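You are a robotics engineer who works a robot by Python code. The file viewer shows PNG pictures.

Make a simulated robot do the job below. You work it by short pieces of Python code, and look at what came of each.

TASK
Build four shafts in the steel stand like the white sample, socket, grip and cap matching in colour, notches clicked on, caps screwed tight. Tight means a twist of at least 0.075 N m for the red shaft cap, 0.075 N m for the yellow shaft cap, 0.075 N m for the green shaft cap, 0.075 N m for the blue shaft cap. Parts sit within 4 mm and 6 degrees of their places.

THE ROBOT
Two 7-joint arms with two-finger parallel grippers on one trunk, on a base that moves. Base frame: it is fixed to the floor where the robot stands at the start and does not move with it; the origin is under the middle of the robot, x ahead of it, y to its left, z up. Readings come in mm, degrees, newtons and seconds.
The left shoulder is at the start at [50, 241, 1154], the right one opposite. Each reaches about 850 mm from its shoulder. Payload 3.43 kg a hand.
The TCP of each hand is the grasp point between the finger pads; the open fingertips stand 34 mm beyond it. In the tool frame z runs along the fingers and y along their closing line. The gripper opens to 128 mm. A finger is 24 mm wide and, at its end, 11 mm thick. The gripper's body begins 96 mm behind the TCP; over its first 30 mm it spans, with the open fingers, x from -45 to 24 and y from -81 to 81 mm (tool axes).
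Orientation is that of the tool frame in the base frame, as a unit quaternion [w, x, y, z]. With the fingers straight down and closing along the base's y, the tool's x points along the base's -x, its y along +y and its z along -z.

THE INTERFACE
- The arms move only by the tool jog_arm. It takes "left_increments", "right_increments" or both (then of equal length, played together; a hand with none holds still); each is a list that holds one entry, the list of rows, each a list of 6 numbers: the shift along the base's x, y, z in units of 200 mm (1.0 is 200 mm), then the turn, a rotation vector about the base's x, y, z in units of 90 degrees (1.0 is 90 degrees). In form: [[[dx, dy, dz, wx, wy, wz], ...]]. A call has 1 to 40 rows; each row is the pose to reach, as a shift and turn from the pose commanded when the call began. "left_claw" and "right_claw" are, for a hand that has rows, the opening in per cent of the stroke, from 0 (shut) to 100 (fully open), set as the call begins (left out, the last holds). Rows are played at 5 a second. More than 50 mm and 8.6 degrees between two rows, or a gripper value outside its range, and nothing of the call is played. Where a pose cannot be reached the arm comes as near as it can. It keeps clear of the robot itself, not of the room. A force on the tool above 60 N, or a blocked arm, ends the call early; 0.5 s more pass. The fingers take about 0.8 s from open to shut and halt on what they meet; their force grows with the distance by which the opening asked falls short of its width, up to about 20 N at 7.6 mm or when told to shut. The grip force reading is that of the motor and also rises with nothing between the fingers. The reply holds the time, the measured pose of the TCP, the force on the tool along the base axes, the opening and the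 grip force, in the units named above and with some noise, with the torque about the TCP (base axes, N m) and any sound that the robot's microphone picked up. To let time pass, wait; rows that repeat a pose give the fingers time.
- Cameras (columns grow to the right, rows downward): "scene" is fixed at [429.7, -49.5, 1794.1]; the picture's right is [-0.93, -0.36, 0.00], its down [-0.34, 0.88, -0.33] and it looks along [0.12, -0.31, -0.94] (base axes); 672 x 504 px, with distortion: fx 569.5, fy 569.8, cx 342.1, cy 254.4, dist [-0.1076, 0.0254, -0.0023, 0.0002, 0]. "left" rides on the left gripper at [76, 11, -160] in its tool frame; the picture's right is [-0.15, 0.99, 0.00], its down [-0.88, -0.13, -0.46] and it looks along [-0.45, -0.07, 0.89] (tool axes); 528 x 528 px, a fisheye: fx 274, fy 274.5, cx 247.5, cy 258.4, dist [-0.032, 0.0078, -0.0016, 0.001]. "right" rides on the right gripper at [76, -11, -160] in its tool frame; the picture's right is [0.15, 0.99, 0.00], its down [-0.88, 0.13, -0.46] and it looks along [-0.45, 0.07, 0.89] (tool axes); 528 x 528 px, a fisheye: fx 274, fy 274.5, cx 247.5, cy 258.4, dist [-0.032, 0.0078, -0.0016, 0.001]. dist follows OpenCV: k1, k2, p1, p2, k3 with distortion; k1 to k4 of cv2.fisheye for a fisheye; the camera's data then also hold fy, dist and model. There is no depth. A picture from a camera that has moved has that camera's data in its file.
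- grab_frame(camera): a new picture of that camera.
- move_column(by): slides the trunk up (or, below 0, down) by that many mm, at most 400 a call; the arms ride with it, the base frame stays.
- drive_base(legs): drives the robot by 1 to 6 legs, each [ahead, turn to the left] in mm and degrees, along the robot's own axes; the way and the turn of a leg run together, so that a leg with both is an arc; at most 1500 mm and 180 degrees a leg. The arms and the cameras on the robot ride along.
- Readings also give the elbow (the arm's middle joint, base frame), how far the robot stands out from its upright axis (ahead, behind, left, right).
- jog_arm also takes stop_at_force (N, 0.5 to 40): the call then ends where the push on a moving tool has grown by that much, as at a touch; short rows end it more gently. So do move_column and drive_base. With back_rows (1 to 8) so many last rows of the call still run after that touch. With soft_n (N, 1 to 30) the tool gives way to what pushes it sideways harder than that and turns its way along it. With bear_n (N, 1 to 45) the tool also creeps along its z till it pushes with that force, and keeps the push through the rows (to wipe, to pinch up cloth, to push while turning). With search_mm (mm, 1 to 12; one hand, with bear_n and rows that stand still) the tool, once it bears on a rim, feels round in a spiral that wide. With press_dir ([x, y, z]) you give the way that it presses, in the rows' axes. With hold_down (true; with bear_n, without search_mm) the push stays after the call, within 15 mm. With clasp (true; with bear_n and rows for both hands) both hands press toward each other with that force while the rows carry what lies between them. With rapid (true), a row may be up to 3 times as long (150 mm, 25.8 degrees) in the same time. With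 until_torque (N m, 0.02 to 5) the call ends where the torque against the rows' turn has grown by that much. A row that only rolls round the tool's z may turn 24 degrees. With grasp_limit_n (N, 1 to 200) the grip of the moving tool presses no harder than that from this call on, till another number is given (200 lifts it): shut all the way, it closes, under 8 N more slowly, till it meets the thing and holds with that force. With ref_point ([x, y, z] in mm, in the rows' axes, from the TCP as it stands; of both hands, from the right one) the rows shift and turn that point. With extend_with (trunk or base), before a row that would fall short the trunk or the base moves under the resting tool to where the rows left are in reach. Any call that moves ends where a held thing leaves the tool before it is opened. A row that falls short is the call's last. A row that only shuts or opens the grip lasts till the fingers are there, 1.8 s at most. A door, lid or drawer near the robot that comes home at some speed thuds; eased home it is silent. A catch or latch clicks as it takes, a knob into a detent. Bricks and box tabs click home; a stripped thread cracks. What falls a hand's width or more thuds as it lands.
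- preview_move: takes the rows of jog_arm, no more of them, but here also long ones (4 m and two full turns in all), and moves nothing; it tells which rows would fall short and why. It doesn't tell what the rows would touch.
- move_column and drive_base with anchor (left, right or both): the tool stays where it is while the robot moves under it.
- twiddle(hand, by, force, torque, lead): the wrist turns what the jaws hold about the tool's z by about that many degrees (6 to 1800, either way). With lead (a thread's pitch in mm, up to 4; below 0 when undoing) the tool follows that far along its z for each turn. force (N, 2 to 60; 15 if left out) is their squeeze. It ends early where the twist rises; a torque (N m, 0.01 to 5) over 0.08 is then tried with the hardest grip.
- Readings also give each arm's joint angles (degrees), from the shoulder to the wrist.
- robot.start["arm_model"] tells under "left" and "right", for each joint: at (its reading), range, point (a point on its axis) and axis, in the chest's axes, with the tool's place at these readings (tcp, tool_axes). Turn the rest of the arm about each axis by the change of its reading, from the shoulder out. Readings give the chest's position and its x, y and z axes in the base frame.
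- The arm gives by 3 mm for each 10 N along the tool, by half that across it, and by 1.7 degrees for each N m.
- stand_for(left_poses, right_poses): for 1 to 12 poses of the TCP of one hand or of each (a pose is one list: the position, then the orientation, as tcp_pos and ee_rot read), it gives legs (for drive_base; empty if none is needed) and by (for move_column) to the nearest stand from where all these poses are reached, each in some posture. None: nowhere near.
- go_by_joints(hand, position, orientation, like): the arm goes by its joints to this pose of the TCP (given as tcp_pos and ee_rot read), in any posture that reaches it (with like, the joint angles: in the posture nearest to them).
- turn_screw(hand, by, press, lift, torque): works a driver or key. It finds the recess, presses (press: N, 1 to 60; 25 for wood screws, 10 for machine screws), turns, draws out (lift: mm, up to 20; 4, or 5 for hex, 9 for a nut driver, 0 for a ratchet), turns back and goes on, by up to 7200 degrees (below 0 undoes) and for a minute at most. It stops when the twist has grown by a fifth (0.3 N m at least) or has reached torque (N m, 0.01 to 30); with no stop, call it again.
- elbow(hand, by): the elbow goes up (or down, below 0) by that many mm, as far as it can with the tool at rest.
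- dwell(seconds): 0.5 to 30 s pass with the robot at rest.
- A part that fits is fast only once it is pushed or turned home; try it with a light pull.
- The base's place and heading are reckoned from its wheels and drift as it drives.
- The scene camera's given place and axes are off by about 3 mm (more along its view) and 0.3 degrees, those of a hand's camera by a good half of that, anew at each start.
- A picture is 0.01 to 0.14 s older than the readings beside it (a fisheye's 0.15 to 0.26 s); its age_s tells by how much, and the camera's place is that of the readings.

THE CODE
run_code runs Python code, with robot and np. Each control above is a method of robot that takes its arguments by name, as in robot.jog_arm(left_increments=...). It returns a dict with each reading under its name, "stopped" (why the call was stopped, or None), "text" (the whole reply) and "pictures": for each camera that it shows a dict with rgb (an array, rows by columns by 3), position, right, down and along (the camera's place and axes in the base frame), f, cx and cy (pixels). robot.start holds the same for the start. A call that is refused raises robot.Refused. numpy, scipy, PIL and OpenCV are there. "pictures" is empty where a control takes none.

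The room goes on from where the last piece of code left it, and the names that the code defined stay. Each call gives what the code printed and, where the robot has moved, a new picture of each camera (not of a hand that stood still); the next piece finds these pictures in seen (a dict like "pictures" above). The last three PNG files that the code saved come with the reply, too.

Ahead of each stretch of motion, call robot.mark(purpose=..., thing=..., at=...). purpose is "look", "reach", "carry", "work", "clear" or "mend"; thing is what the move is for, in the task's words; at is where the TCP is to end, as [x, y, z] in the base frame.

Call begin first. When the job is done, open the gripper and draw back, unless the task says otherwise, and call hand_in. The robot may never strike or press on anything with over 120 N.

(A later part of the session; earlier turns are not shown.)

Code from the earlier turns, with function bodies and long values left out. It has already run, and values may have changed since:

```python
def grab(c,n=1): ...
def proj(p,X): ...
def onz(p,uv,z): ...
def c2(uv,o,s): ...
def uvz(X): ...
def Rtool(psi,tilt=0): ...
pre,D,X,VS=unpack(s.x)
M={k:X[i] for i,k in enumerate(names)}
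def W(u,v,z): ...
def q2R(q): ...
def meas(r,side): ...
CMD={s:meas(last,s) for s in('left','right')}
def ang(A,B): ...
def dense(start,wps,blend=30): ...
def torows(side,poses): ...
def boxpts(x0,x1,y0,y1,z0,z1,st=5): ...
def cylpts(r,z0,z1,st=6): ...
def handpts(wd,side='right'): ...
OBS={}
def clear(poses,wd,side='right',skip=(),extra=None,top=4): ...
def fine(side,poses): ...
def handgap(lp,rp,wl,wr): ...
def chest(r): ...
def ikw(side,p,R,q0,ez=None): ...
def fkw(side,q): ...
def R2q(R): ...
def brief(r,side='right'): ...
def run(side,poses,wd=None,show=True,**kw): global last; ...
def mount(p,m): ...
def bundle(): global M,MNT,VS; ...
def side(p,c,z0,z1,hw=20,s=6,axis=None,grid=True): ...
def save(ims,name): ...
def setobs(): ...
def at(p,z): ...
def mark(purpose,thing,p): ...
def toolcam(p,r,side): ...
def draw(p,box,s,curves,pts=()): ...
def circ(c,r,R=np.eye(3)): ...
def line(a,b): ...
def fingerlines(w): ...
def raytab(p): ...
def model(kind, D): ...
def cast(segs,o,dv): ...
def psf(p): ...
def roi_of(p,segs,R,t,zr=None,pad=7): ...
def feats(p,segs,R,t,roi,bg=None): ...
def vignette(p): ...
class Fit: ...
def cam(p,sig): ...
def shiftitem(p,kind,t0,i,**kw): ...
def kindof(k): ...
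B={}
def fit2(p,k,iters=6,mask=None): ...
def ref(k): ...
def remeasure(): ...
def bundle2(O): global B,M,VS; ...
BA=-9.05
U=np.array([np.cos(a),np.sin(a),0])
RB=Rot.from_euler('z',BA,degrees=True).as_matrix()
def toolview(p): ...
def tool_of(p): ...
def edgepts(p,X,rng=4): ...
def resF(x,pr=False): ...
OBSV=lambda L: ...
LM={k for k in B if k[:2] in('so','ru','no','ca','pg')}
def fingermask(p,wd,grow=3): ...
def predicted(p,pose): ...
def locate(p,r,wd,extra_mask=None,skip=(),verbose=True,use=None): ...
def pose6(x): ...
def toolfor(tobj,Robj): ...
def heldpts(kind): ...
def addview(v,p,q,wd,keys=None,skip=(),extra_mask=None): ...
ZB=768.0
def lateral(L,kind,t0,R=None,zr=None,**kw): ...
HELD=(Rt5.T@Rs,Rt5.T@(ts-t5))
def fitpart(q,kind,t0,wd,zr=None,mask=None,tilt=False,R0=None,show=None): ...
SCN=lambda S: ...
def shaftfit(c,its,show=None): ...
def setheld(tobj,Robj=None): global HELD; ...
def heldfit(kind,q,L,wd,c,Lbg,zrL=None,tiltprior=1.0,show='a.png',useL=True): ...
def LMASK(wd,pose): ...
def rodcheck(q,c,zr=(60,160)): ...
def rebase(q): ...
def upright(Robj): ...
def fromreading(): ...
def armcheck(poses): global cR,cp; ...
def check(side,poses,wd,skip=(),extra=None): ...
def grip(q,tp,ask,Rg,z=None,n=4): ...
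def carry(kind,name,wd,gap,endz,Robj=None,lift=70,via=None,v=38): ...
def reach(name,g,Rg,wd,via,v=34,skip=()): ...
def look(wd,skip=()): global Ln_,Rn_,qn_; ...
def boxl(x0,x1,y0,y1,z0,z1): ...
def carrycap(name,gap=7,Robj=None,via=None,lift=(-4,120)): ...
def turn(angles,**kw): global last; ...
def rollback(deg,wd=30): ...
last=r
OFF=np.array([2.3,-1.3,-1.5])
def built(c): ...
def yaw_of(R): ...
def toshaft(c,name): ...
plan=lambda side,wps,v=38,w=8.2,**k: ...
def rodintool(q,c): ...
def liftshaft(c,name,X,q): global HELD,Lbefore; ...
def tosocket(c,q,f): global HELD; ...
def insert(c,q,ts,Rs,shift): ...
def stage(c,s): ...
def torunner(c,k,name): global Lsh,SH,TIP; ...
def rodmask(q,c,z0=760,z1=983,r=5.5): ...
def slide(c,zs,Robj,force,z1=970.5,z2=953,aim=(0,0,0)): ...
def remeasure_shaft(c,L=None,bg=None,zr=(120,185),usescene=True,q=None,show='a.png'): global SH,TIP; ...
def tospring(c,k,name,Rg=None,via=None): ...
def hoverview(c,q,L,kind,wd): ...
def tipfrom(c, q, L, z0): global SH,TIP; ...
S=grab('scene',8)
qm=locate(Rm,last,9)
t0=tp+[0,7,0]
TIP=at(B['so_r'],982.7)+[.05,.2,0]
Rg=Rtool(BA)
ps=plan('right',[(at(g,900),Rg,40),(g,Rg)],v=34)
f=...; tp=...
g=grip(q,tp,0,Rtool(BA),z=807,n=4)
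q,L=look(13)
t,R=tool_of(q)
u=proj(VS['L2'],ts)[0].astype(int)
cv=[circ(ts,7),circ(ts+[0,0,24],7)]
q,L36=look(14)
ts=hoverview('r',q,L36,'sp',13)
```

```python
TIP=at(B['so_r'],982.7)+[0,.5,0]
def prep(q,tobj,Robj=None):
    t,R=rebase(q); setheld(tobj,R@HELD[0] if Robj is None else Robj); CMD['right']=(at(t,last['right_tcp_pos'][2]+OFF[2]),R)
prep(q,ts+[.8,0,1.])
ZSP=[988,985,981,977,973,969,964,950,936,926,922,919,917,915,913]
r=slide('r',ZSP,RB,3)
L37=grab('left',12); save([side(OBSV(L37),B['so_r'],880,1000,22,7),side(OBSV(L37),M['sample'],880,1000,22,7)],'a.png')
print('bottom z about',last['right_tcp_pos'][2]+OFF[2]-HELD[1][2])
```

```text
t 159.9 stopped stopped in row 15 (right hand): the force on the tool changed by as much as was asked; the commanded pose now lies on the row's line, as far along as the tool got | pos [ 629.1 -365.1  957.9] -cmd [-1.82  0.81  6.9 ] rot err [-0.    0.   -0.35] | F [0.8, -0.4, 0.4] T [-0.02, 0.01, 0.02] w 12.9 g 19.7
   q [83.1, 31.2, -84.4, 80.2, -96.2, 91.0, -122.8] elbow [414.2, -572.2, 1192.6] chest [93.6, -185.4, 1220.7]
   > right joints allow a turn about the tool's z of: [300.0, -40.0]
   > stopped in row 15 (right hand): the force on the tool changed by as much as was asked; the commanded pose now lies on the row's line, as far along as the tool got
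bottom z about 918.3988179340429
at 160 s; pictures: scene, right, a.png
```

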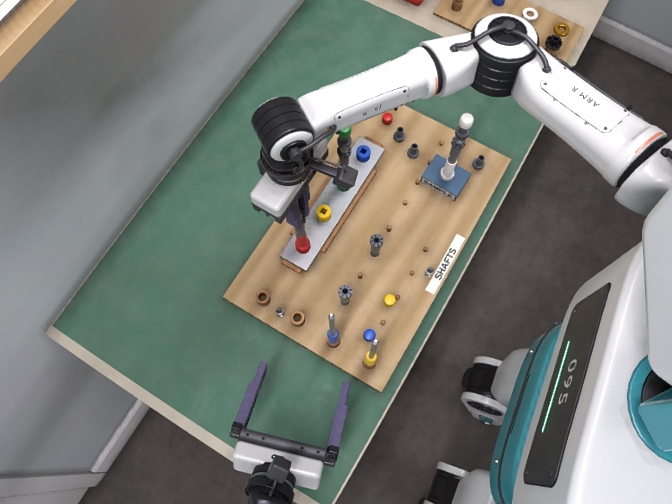

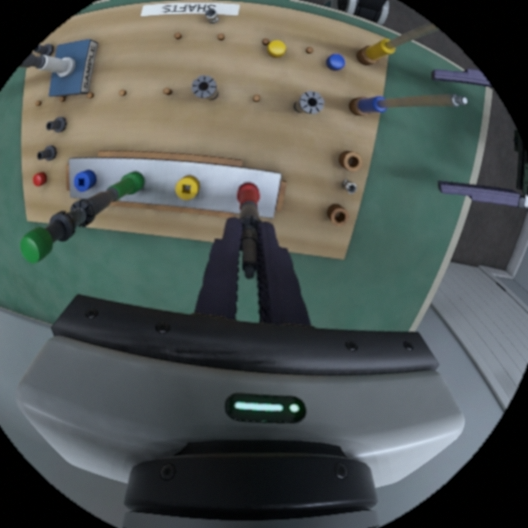

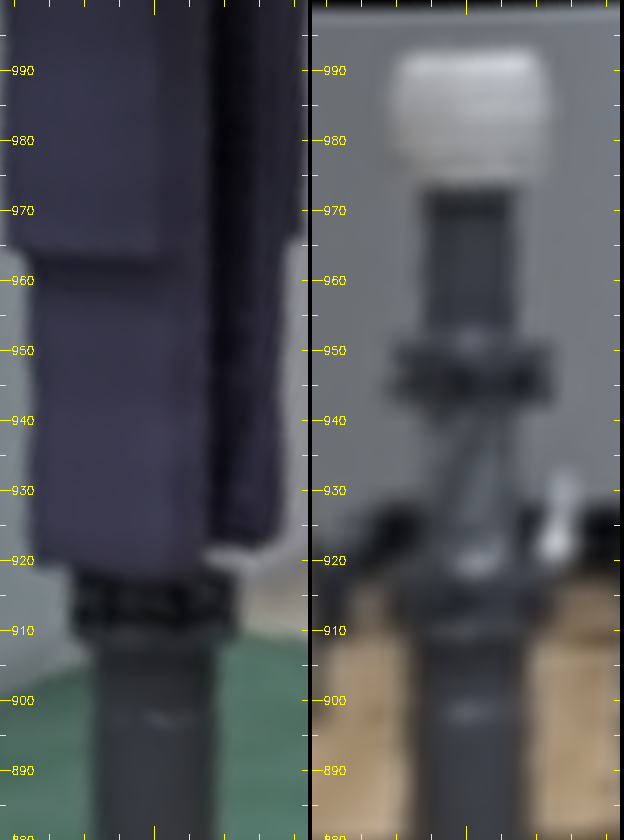

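```python
stage('r',2)
cp,cR=chest(last); qnow=np.array(last['right_joint angles'])
for k,z,wd in(('noD',814.5,30),('noC',814.5,30),('noA',814.5,30),('cap_r',807,34)):
    for psi in(-9,-24,-39,-54,-69,-84,-99,-120,-150):
        g=at(B[k],z); qq,e=ikw('right',g,Rtool(psi),qnow)
        print(k,psi,clear([(g,Rtool(psi))],wd,skip=(k,),top=2),'q7',qq[6].round(),round(e,1))
```

```text
noD -9 [(('cap_r', 'finger'), (17.3, 0)), (('noC', 'finger'), (19.1, 0))] q7 -158.0 0.0
noD -24 [(('sample', 'cam'), (17.4, 0)), (('cap_r', 'finger'), (22.0, 0))] q7 -143.0 0.0
noD -39 [(('sample', 'cam'), (14.2, 0)), (('noC', 'finger'), (23.7, 0))] q7 -128.0 0.0
noD -54 [(('noC', 'finger'), (19.5, 0)), (('cap_r', 'finger'), (21.8, 0))] q7 -113.0 0.0
noD -69 [(('noC', 'finger'), (13.9, 0)), (('cap_r', 'finger'), (16.9, 0))] q7 -98.0 0.0
noD -84 [(('noC', 'finger'), (8.8, 0)), (('cap_r', 'finger'), (10.5, 0))] q7 -83.0 0.0
noD -99 [(('cap_r', 'finger'), (6.6, 0)), (('noC', 'finger'), (7.2, 0))] q7 -68.0 0.0
noD -120 [(('cap_r', 'finger'), (8.5, 0)), (('noC', 'finger'), (9.4, 0))] q7 -47.0 0.0
noD -150 [(('cap_r', 'finger'), (6.4, 0)), (('noC', 'finger'), (7.3, 0))] q7 -17.0 0.0
noC -9 [(('sample', 'cam'), (1.9, 0)), (('noD', 'finger'), (18.8, 0))] q7 -150.0 0.0
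noC -24 [(('sample', 'cam'), (-9.4, 0)), (('noD', 'finger'), (23.1, 0))] q7 -135.0 0.0
noC -39 [(('sample', 'cam'), (-10.4, 0)), (('noD', 'finger'), (24.4, 0))] q7 -120.0 0.0
noC -54 [(('sample', 'cam'), (4.8, 0)), (('sample', 'finger'), (18.1, 0))] q7 -105.0 0.0
noC -69 [(('sample', 'finger'), (13.2, 0)), (('noD', 'finger'), (14.8, 0))] q7 -90.0 0.0
noC -84 [(('sample', 'body'), (3.7, 0)), (('noD', 'finger'), (9.4, 0))] q7 -75.0 0.0
noC -99 [(('sample', 'body'), (-3.7, 0)), (('noD', 'finger'), (7.4, 0))] q7 -60.0 0.0
noC -120 [(('sample', 'body'), (-2.1, 0)), (('noD', 'finger'), (9.6, 0))] q7 -39.0 0.0
noC -150 [(('noD', 'finger'), (7.5, 0)), (('sample', 'finger'), (11.9, 0))] q7 -9.0 0.0
noA -9 [(('sample', 'finger'), (4.1, 0)), (('sample', 'body'), (5.2, 0))] q7 -149.0 0.0
noA -24 [(('sample', 'body'), (-10.6, 0)), (('sample', 'finger'), (4.0, 0))] q7 -134.0 0.0
noA -39 [(('sample', 'body'), (-8.5, 0)), (('sample', 'finger'), (6.2, 0))] q7 -119.0 0.0
noA -54 [(('sample', 'body'), (-10.3, 0)), (('sample', 'finger'), (4.7, 0))] q7 -104.0 0.0
noA -69 [(('sample', 'body'), (-1.0, 0)), (('sample', 'finger'), (3.7, 0))] q7 -89.0 0.0
noA -84 [(('sample', 'finger'), (5.9, 0)), (('sample', 'body'), (15.9, 0))] q7 -74.0 0.0
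noA -99 [(('sample', 'finger'), (10.8, 0)), (('sample', 'body'), (22.5, 0))] q7 -59.0 0.0
noA -120 [(('sample', 'cam'), (-2.1, 0)), (('sample', 'finger'), (19.5, 0))] q7 -38.0 0.0
noA -150 [(('sample', 'cam'), (-10.2, 0)), (('sample', 'finger'), (17.1, 0))] q7 -8.0 0.0
cap_r -9 [(('noD', 'finger'), (16.5, 0)), (('so_b', 'finger'), (56.9, 0))] q7 -168.0 0.0
cap_r -24 [(('noD', 'finger'), (21.3, 0)), (('so_b', 'finger'), (54.7, 0))] q7 -153.0 0.0
cap_r -39 [(('noD', 'finger'), (25.1, 0)), (('so_b', 'finger'), (55.1, 0))] q7 -138.0 0.0
cap_r -54 [(('noD', 'finger'), (19.9, 0)), (('so_b', 'finger'), (58.9, 0))] q7 -123.0 0.0
cap_r -69 [(('noD', 'finger'), (14.8, 0)), (('noC', 'finger'), (56.3, 0))] q7 -108.0 0.0
cap_r -84 [(('noD', 'finger'), (7.8, 0)), (('noC', 'finger'), (51.3, 0))] q7 -93.0 0.0
cap_r -99 [(('noD', 'finger'), (3.4, 0)), (('noC', 'finger'), (49.1, 0))] q7 -78.0 0.0
cap_r -120 [(('noD', 'finger'), (5.1, 0)), (('noC', 'finger'), (51.2, 0))] q7 -57.0 0.0
cap_r -150 [(('noD', 'finger'), (3.1, 0)), (('noC', 'finger'), (49.1, 0))] q7 -27.0 0.0
at 160 s; pictures: none, as the robot has not moved
```

```python
cs=onz(VS['S'],c2([(325,588),(740,826),(560,1100),(146,862)],(410,105),12),790); print(uvz(cs).round())
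OBS['sample']=[(M['sample'][:2],12,993)]
OBS['block']=[((a+(b-a)*t_)[:2],1,791) for a,b in zip(cs,np.roll(cs,1,0)) for t_ in np.linspace(0,1,9)[:-1]]
def tonotch(c,k,name,psi,via):
    stage(c,2); g=at(B[k],814.5); Rg=Rtool(psi)
    reach(name,g,Rg,30,via+[(at(g,935),Rg,25)],v=36)
    LM.discard(k); q,L=look(30)
    (Rp,tp),f=fitpart(q,'no',at(B[k],ZB),30); print(f.x,np.array(f.rms))
    t,R=tool_of(q); print('in tool',R.T@(tp-t))
    save([draw(q,(215,195,285,270),9,[circ(tp,11.8),circ(tp+[0,0,31],6.5)]),side(OBSV(L),B['so_'+c],880,1000,22,6)],'b.png')
    return q,L,(2*tp+at(B[k],ZB))/3
p0,R0_=fromreading()
q,L38,tp=tonotch('r','noD','notch for the red shaft',-54,[(p0-62*U+[0,0,2],R0_,40),(W(615,-470,955),Rtool(-40),50)])
```

```text
[[ 555. -562.  790.]
 [ 476. -559.  790.]
 [ 479. -499.  790.]
 [ 557. -502.  790.]]
18 rows [(('sh_r', 'finger'), (4.9, 0)), (('noD', 'finger'), (5.2, 53)), (('noC', 'finger'), (19.5, 53)), (('cap_r', 'finger'), (21.8, 53))]
every row is in reach
arm (54, 'sample', 17) joint margin 23 end q [  66.   66.  -88.   79.  -96.   69. -113.] elbow [ 267. -705. 1163.]
t 164.1 stopped None | pos [ 543.6 -659.3  816.3] -cmd [-1.91  3.04  1.8 ] rot err [ 0.2  -0.1   0.61] | F [0.5, -0.6, 0.0] T [0.01, -0.03, -0.03] w 30.0 g 0.0
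   q [66.1, 66.4, -88.2, 79.5, -95.8, 68.4, -113.4] elbow [266.2, -705.8, 1165.3] chest [95.0, -184.7, 1219.4]
   > right joints allow a turn about the tool's z of: [280.0, -60.0]
located 5 rms 0.16 true [ 546.3  -661.6   813.58] true-read [ 2.7  -2.3  -2.72] true-cmd [ 0.79  0.74 -0.92] rot-cmd [ 0.21 -0.14  0.59]
[0.27 0.02] [3.7]
in tool [-0.34 -1.03 45.57]
at 164 s; pictures: scene, right, b.png
```

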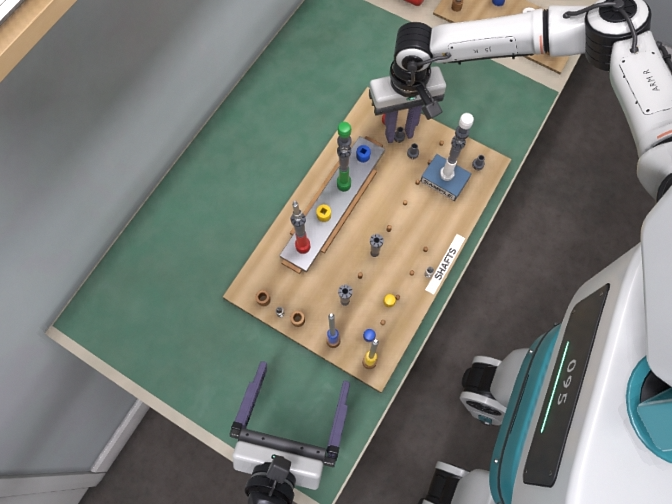

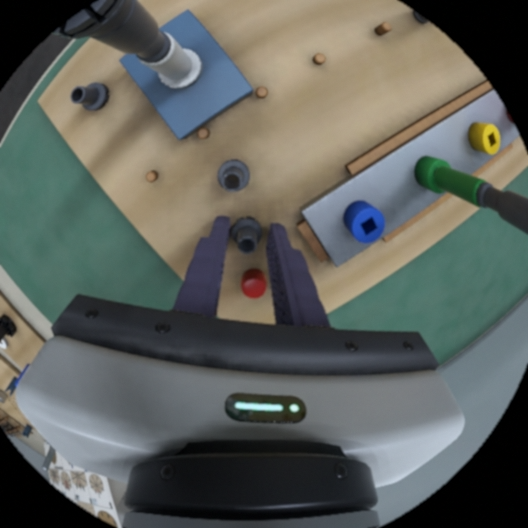

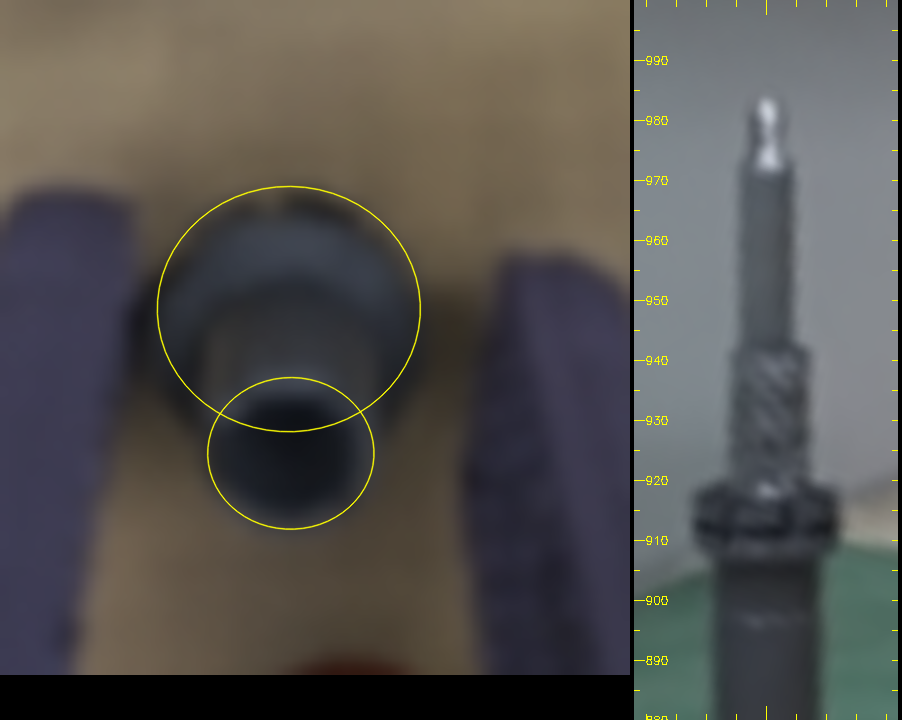

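```python
def gripat(q,tp,psi,z):
    global HELD
    g=grip(q,tp,0,Rtool(psi),z=z); zt=last['right_tcp_pos'][2]+OFF[2]
    HELD=(Rtool(BA).T@RB,np.array([0,0,zt-ZB])); CMD['right']=(at(g,zt),Rtool(psi)); return g
def carry2(kind,name,wd,gap,endz,via,v=36):
    tg,Rg=toolfor(TIP+[0,0,gap],RB); d=(via[-1][0]-tg)*[1,1,0]; d/=np.linalg.norm(d)
    ps=plan('right',via+[(tg+42*d+[0,0,18],Rg,30),(tg+[0,0,18],Rg,14),(tg,Rg)],v=v)
    if not check('right',ps,wd,extra=heldpts(kind)): raise SystemExit
    mark('carry',name,at(tg,endz)); return run('right',ps)
g=gripat(q,tp,-54,814.5); OBS.pop('noD'); TIP=at(B['so_r'],982.7)+[0,.4,0]
r=carry2('no','notch for the red shaft',13,10,988,[(at(g,925),Rtool(-54),40),(W(625,-420,1030),Rtool(-30),60)])
q,L39=look(13); ts=hoverview('r',q,L39,'no',12.5)
```

```text
t 165.0 stopped None | pos [ 542.8 -661.3  815.9] -cmd [-2.89  1.03  1.4 ] rot err [ 0.15 -0.21 -0.  ] | F [0.0, 0.8, 0.8] T [-0.03, -0.02, -0.01] w 12.6 g 20.2
   q [66.1, 66.6, -88.2, 79.5, -95.8, 68.4, -113.0] elbow [266.2, -705.8, 1165.3] chest [95.0, -184.7, 1219.4]
   > right joints allow a turn about the tool's z of: [280.0, -60.0]
17 rows [(('sh_r', 'held'), (11.4, 50)), (('sh_g', 'finger'), (20.0, 27)), (('noC', 'finger'), (20.4, 0)), (('cap_r', 'finger'), (21.7, 0))]
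every row is in reach
arm (59, 'sample', 0) joint margin 13 end q [  91.   30.  -81.   79.  -91.  100. -123.] elbow [ 417. -571. 1227.]
t 168.7 stopped None | pos [ 626.5 -364.9 1039.6] -cmd [-5.22  0.61  0.5 ] rot err [ 0.12  0.11 -0.13] | F [0.3, 0.2, 0.1] T [0.02, 0.0, 0.01] w 12.6 g 20.4
   q [89.8, 30.6, -79.6, 79.9, -91.9, 100.1, -122.5] elbow [416.4, -570.5, 1221.4] chest [95.0, -184.8, 1219.6]
   > right joints allow a turn about the tool's z of: [290.0, -50.0]
located 13 rms 0.10 true [ 629.69 -366.38 1038.92] true-read [ 3.19 -1.48 -0.68] true-cmd [-2.02 -0.87 -0.18] rot-cmd [-0.06  0.08 -0.26]
bottom-tip [-2.09 -0.92  9.82]
at 169 s; pictures: scene, right, b.png
```

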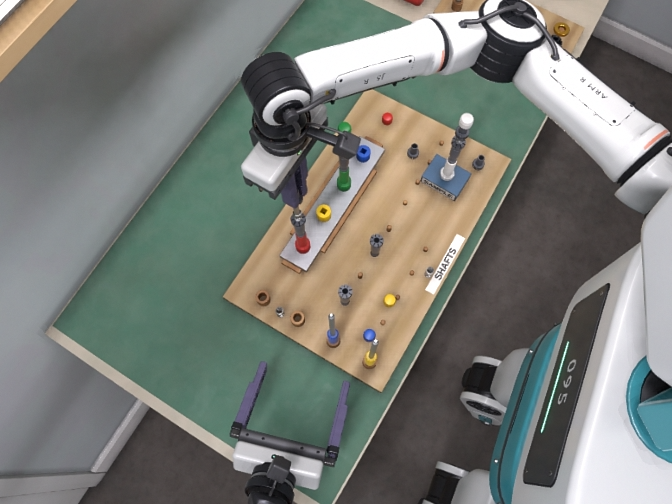

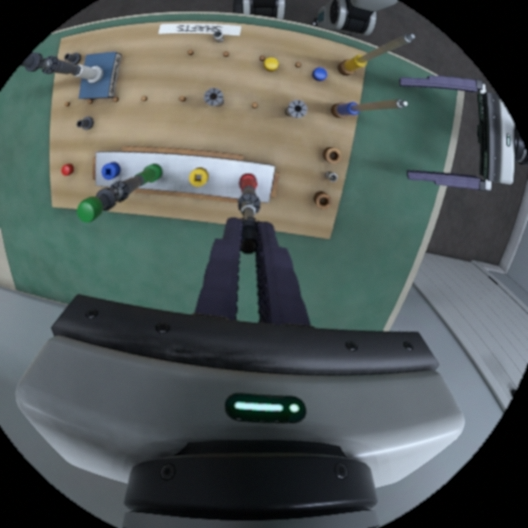

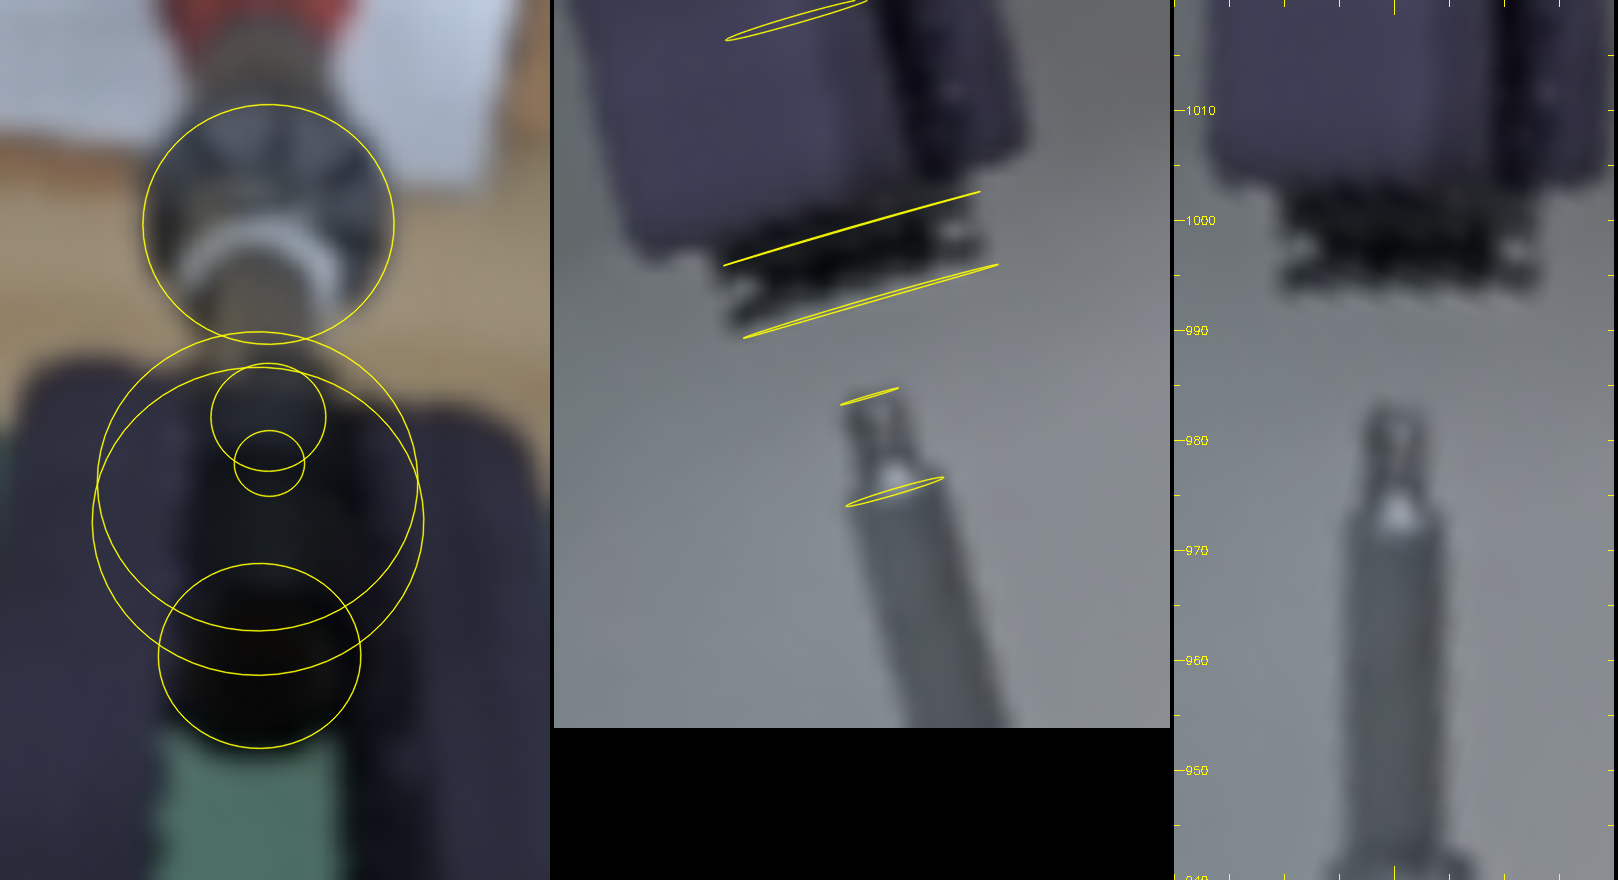

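```python
TIP=at(B['so_r'],982.7)+[0,.15,0]
ZNO=[989,986,982,978,974,970,965,958,952,948,945,943,941,939,937]
def clickon(c,name,q,tobj):
    prep(q,tobj)
    r=slide(c,ZNO,RB,7); heard='snap' in r['text']
    La=grab('left',16); zb=last['right_tcp_pos'][2]+OFF[2]-HELD[1][2]; print('bottom z about',zb,'snap',heard)
    if zb>947 or not heard:
        save([side(OBSV(La),B['so_'+c],790,1000,22,5),side(OBSV(La),M['sample'],790,1000,22,5)],'a.png'); return None
    p0,R0_=fromreading(); mark('work',name,p0)
    r=run('right',[(p0+[0,0,z],R0_) for z in(3,4.5,4.5)])
    Lb=grab('left',16)
    save([side(OBSV(La),B['so_'+c],790,1000,22,5),side(OBSV(Lb),B['so_'+c],790,1000,22,5),side(OBSV(Lb),M['sample'],790,1000,22,5)],'a.png')
    return p0,R0_
seat=clickon('r','notch on the red shaft',q,ts+[1.1,0,1.])
```

```text
t 172.1 stopped None | pos [ 629.3 -364.3  989. ] -cmd [-1.32  1.62  6.6 ] rot err [ 0.11 -0.01 -0.13] | F [-0.1, -0.2, 6.0] T [-0.05, 0.06, -0.02] w 12.6 g 20.1
   q [85.2, 30.6, -81.7, 79.7, -95.1, 95.1, -123.1] elbow [413.1, -571.6, 1202.3] chest [94.5, -184.6, 1219.7]
   > right joints allow a turn about the tool's z of: [300.0, -40.0]
   > heard: snap
bottom z about 942.1014959131727 snap True
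t 172.8 stopped None | pos [ 629.3 -364.3  989.2] -cmd [-2.3  1.3 -2.8] rot err [0.01 0.11 0.  ] | F [0.0, 0.5, -1.7] T [0.03, 0.0, -0.01] w 12.6 g 19.9
   q [85.3, 30.7, -81.6, 79.7, -94.9, 95.2, -123.0] elbow [413.5, -574.6, 1200.6] chest [95.0, -184.8, 1219.5]
   > right joints allow a turn about the tool's z of: [290.0, -40.0]
at 173 s; pictures: scene, right, a.png
```

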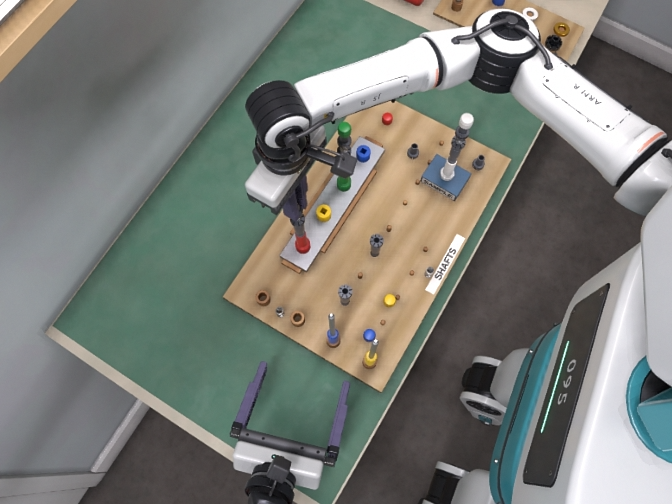

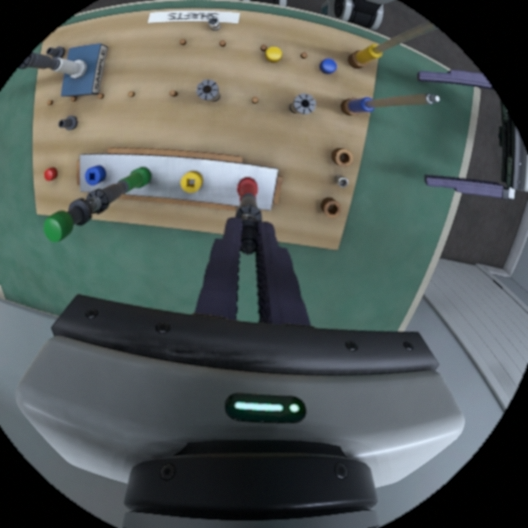

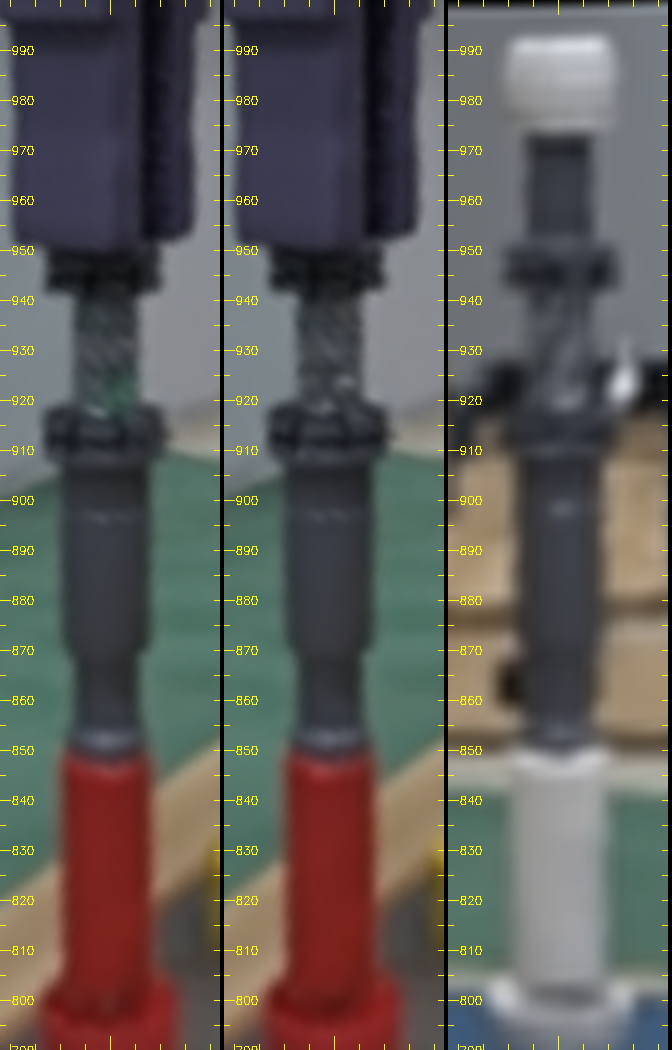

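```python
La=grab('left',16); p0,R0_=fromreading()
r=run('right',[(p0+[0,0,z],R0_) for z in(3,4,4)])
Lb=grab('left',16)
save([side(OBSV(La),B['so_r'],790,1000,22,5),side(OBSV(Lb),B['so_r'],790,1000,22,5)],'a.png')
```

```text
t 173.6 stopped None | pos [ 630.2 -363.9  992.9] -cmd [-1.4  1.7  1.2] rot err [0. 0. 0.] | F [0.8, 0.1, -0.4] T [-0.02, -0.01, 0.0] w 12.6 g 20.2
   q [85.6, 30.7, -81.5, 79.8, -94.7, 95.6, -123.0] elbow [412.9, -571.8, 1201.7] chest [95.1, -184.8, 1219.6]
   > right joints allow a turn about the tool's z of: [290.0, -40.0]
at 174 s; pictures: scene, right, a.png
```

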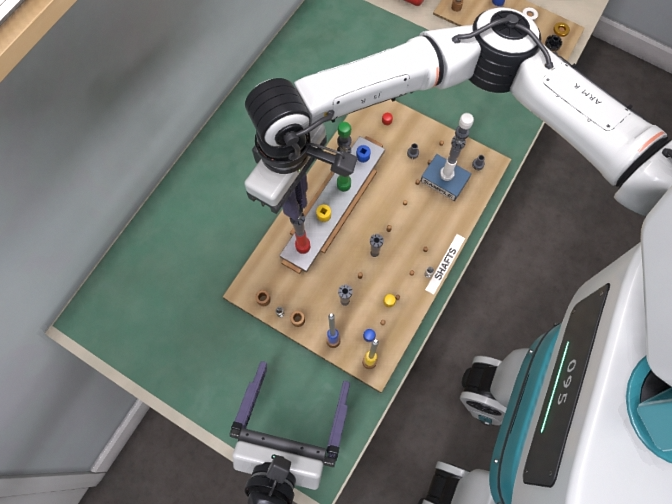

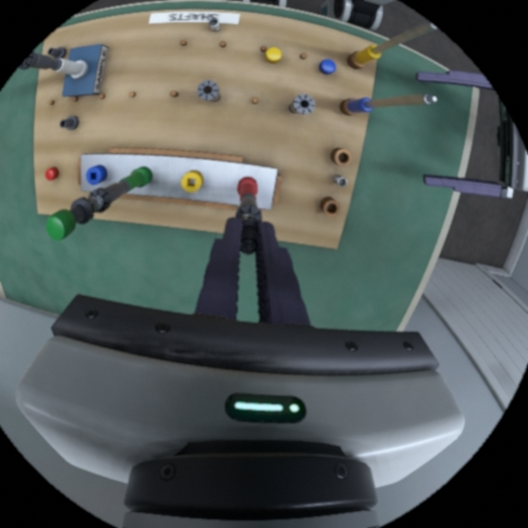

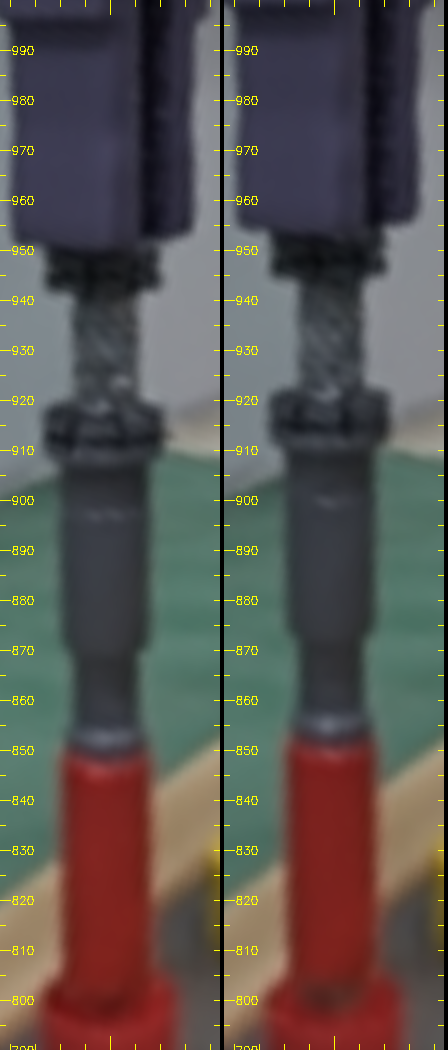

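```python
def tocap(c,name,psi,via):
    k='cap_'+c; stage(c,3); g=at(B[k],808); Rg=Rtool(psi)
    reach(name,g,Rg,36,via+[(at(g,920),Rg,30)],v=36)
    LM.discard(k); q,L=look(36)
    (Rp,tp),f=fitpart(q,'cap',at(B[k],ZB),36); print(f.x,np.array(f.rms))
    t,R=tool_of(q); print('in tool',R.T@(tp-t))
    save([draw(q,(215,195,285,270),9,[circ(tp,10.7),circ(tp+[0,0,16],10.7)]),side(OBSV(L),B['so_'+c],880,1000,22,6)],'b.png')
    return q,L,tp
r=run('right',[(p0+[-1,0,z],R0_) for z in(1.5,-.5)])
p0,R0_=fromreading()
q,L40,tp=tocap('r','red cap',-35,[(p0-55*U+[0,0,2],R0_,40),(W(635,-480,975),Rtool(-25),50)])
```

```text
t 174.3 stopped None | pos [ 629.7 -363.6  989.5] -cmd [-0.9  2.   2.3] rot err [-0.24 -0.1  -0.23] | F [0.3, -0.8, -1.1] T [-0.1, -0.06, 0.0] w 12.6 g 20.2
   q [85.3, 30.7, -81.7, 80.2, -95.1, 95.2, -122.6] elbow [415.9, -572.1, 1202.1] chest [95.2, -184.8, 1219.6]
   > right joints allow a turn about the tool's z of: [290.0, -50.0]
18 rows [(('sh_r', 'finger'), (5.7, 2)), (('cap_r', 'finger'), (6.3, 53)), (('sh_g', 'finger'), (13.0, 24)), (('so_b', 'finger'), (53.9, 53))]
every row is in reach
arm (66, 'sample', 17) joint margin 19 end q [  65.   60.  -85.   64.  -94.   70. -142.] elbow [ 297. -686. 1148.]
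t 178.6 stopped None | pos [ 577.8 -688.7  807. ] -cmd [-4.24  1.78 -1.  ] rot err [-0.15  0.29  0.67] | F [-0.4, 0.1, 0.3] T [0.01, 0.06, -0.05] w 36.4 g 0.0
   q [64.2, 58.9, -83.8, 62.8, -94.7, 69.9, -142.4] elbow [299.4, -683.7, 1149.3] chest [93.5, -185.3, 1224.1]
   > right joints allow a turn about the tool's z of: [310.0, -30.0]
located 4 rms 0.27 true [ 581.47 -690.09  805.36] true-read [ 3.67 -1.39 -1.64] true-cmd [-0.57  0.39 -2.64] rot-cmd [-0.1   0.28  0.58]
[-1.54  1.89] [4.9]
in tool [ 1.53  0.85 37.36]
at 179 s; pictures: scene, right, b.png
```

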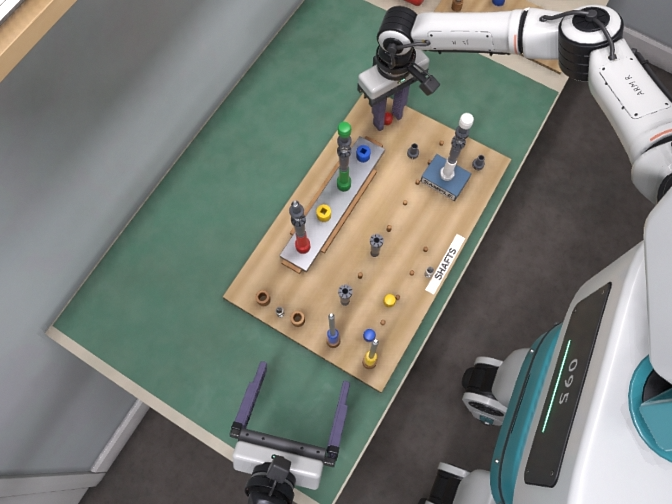

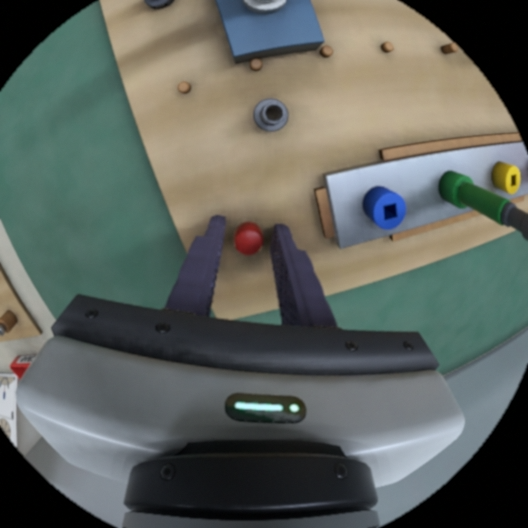

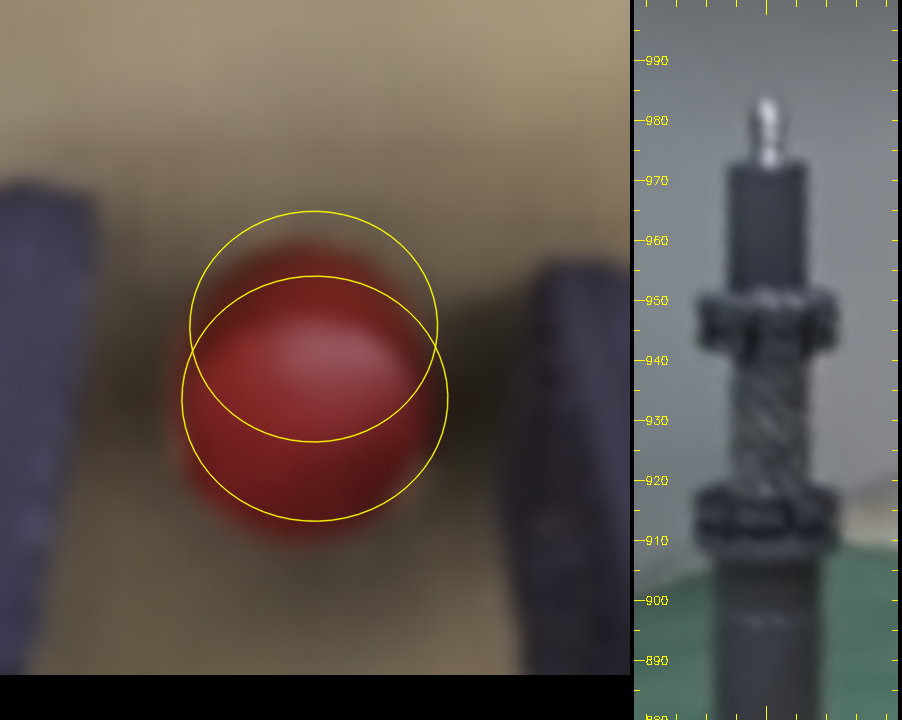

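```python
def capfit(q,t0,wd,R0=None,extra=None):
    a=q['avg']+12; ch=255*a/a.sum(2,keepdims=True); qq=dict(q,avg=ch,rgb=np.clip(ch*1.6,0,255).astype(np.uint8))
    kind=lambda D:[(a_,b_,c_,d_,'hole') for a_,b_,c_,d_,l in model('cap',D)]
    mk=fingermask(q,wd,1) if extra is None else fingermask(q,wd,1)|extra
    f=Fit([dict(p=qq,kind=kind,pose=lambda x:(RB,t0+[x[0],x[1],0]),mask=mk)],[0,0],[.2,.2],prior=[4,4]); f.solve(9); print('cap',f.x,np.array(f.rms))
    return t0+[f.x[0],f.x[1],0]
tp=capfit(q,at(B['cap_r'],ZB),36); t,R=tool_of(q); print('in tool',R.T@(tp-t))
save([draw(q,(215,195,285,270),9,[circ(tp,10.7),circ(tp+[0,0,16],10.7)])],'b.png')
```

```text
cap [ 0.35 -0.07] [4.1]
in tool [-1.13  0.3  37.36]
at 179 s; pictures: b.png
```

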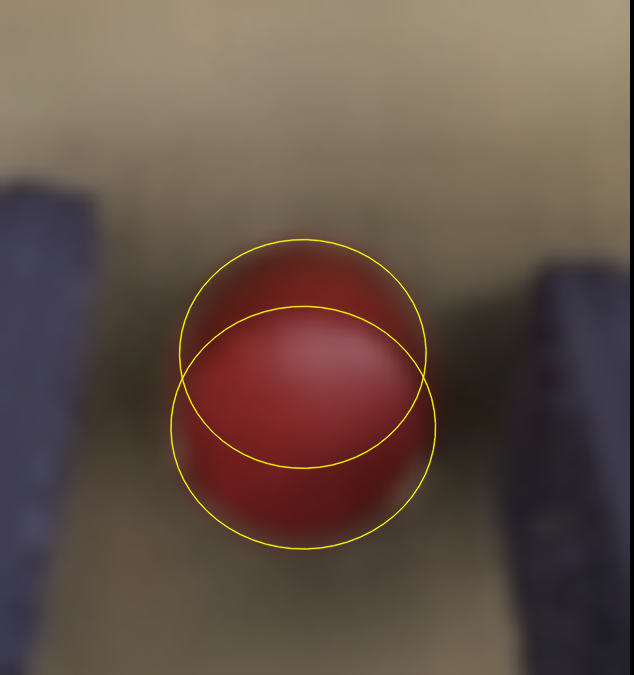

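```python
g=gripat(q,tp,-35,807.5); OBS.pop('cap_r'); TIP=at(B['so_r'],982.7)+[0,.15,0]
r=carry2('cap','red cap',21,7,1015,[(at(g,925),Rtool(-35),50),(W(635,-440,1025),Rtool(-20),60)])
q,L41=look(21); t,R=tool_of(q); tb=capfit(q,t+R@HELD[1],20); print('in hand',R.T@(tb-t)); setq=CMD['right']; CMD['right']=(t,R); setheld(tb,R@HELD[0]); CMD['right']=setq
ts=hoverview('r',q,L41,'cap',21)
```

```text
t 179.5 stopped None | pos [ 578.5 -690.4  809.2] -cmd [-3.89  0.15  1.7 ] rot err [ 0.04 -0.25  0.09] | F [-0.2, -0.3, -0.4] T [-0.01, 0.02, -0.02] w 21.0 g 20.1
   q [64.2, 59.5, -83.6, 63.5, -94.6, 69.6, -141.8] elbow [293.2, -684.8, 1149.6] chest [93.5, -185.4, 1224.1]
   > right joints allow a turn about the tool's z of: [310.0, -30.0]
17 rows [(('sh_r', 'held'), (9.8, 50)), (('sh_g', 'finger'), (10.3, 27)), (('sh_g', 'held'), (13.4, 30)), (('sh_r', 'finger'), (14.1, 50))]
every row is in reach
arm (71, 'sample', 0) joint margin 14 end q [  88.   30.  -79.   79.  -93.   99. -123.] elbow [ 416. -571. 1220.]
t 183.3 stopped None | pos [ 629.2 -365.5 1033.3] -cmd [-2.52  0.26  3.9 ] rot err [ 0.11 -0.01 -0.24] | F [0.4, -0.2, -0.6] T [-0.02, 0.02, 0.02] w 21.0 g 19.9
   q [89.1, 30.8, -79.5, 79.8, -92.6, 99.5, -122.9] elbow [414.3, -572.5, 1219.1] chest [94.0, -184.2, 1221.2]
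   > right joints allow a turn about the tool's z of: [290.0, -40.0]
located 12 rms 0.12 true [ 630.84 -367.51 1033.12] true-read [ 1.64 -2.01 -0.18] true-cmd [-0.88 -1.75  3.72] rot-cmd [-0.01 -0.06 -0.3 ]
cap [-0.67  0.17] [5.]
in hand [ 0.69  0.06 39.7 ]
bottom-tip [-1.51 -1.59 10.72]
at 183 s; pictures: scene, right, b.png
```

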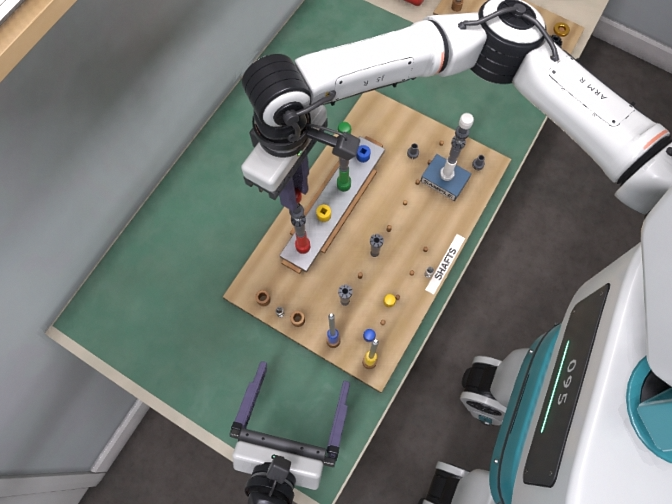

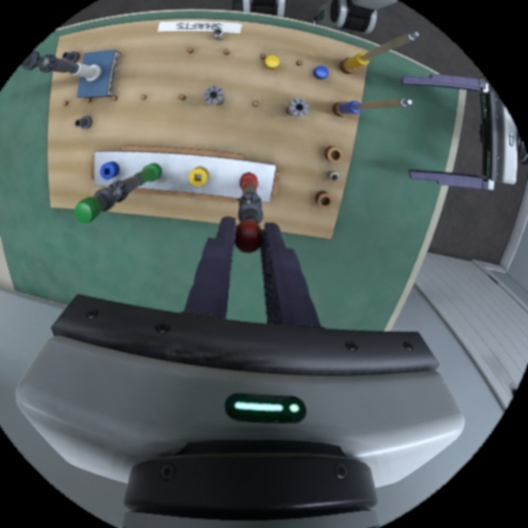

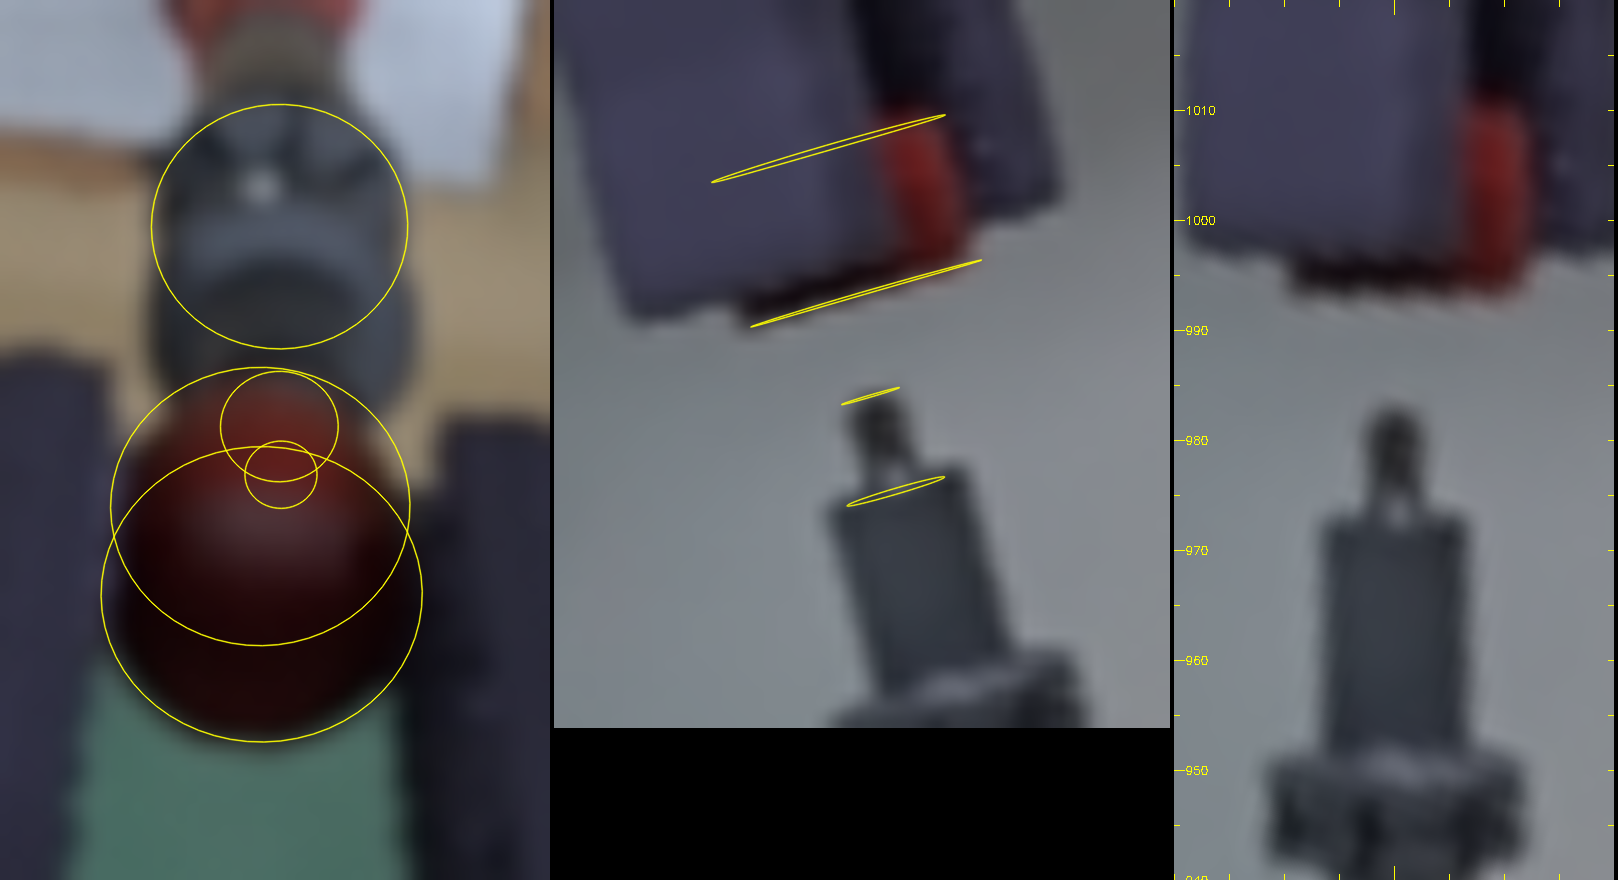

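```python
def setcap(c,q,tobj):
    prep(q,tobj)
    rows=[toolfor(at(TIP,z),RB) for z in(989,986,983.5,981,979,977,975,973,971)]
    r=run('right',rows,stop_at_force=3)
    L=grab('left',16); zb=last['right_tcp_pos'][2]+OFF[2]-HELD[1][2]; print('cap bottom z',zb)
    save([side(OBSV(L),B['so_'+c],930,1010,22,10)],'a.png'); return L,zb
L42,zb=setcap('r',q,ts+[.75,0,0])
```

```text
t 185.4 stopped stopped in row 8 (right hand): the force on the tool changed by as much as was asked; the commanded pose now lies on the row's line, as far along as the tool got | pos [ 630.6 -364.3 1019.2] -cmd [-1.04  1.63  8.5 ] rot err [ 0.11 -0.12  0.22] | F [0.0, 0.9, 0.6] T [0.02, 0.0, 0.0] w 21.0 g 19.6
   q [88.7, 30.8, -81.6, 80.0, -92.5, 97.3, -123.1] elbow [413.7, -573.3, 1217.6] chest [93.8, -185.9, 1219.7]
   > right joints allow a turn about the tool's z of: [290.0, -40.0]
   > stopped in row 8 (right hand): the force on the tool changed by as much as was asked; the commanded pose now lies on the row's line, as far along as the tool got
cap bottom z 977.9999398678277
at 185 s; pictures: scene, right, a.png
```

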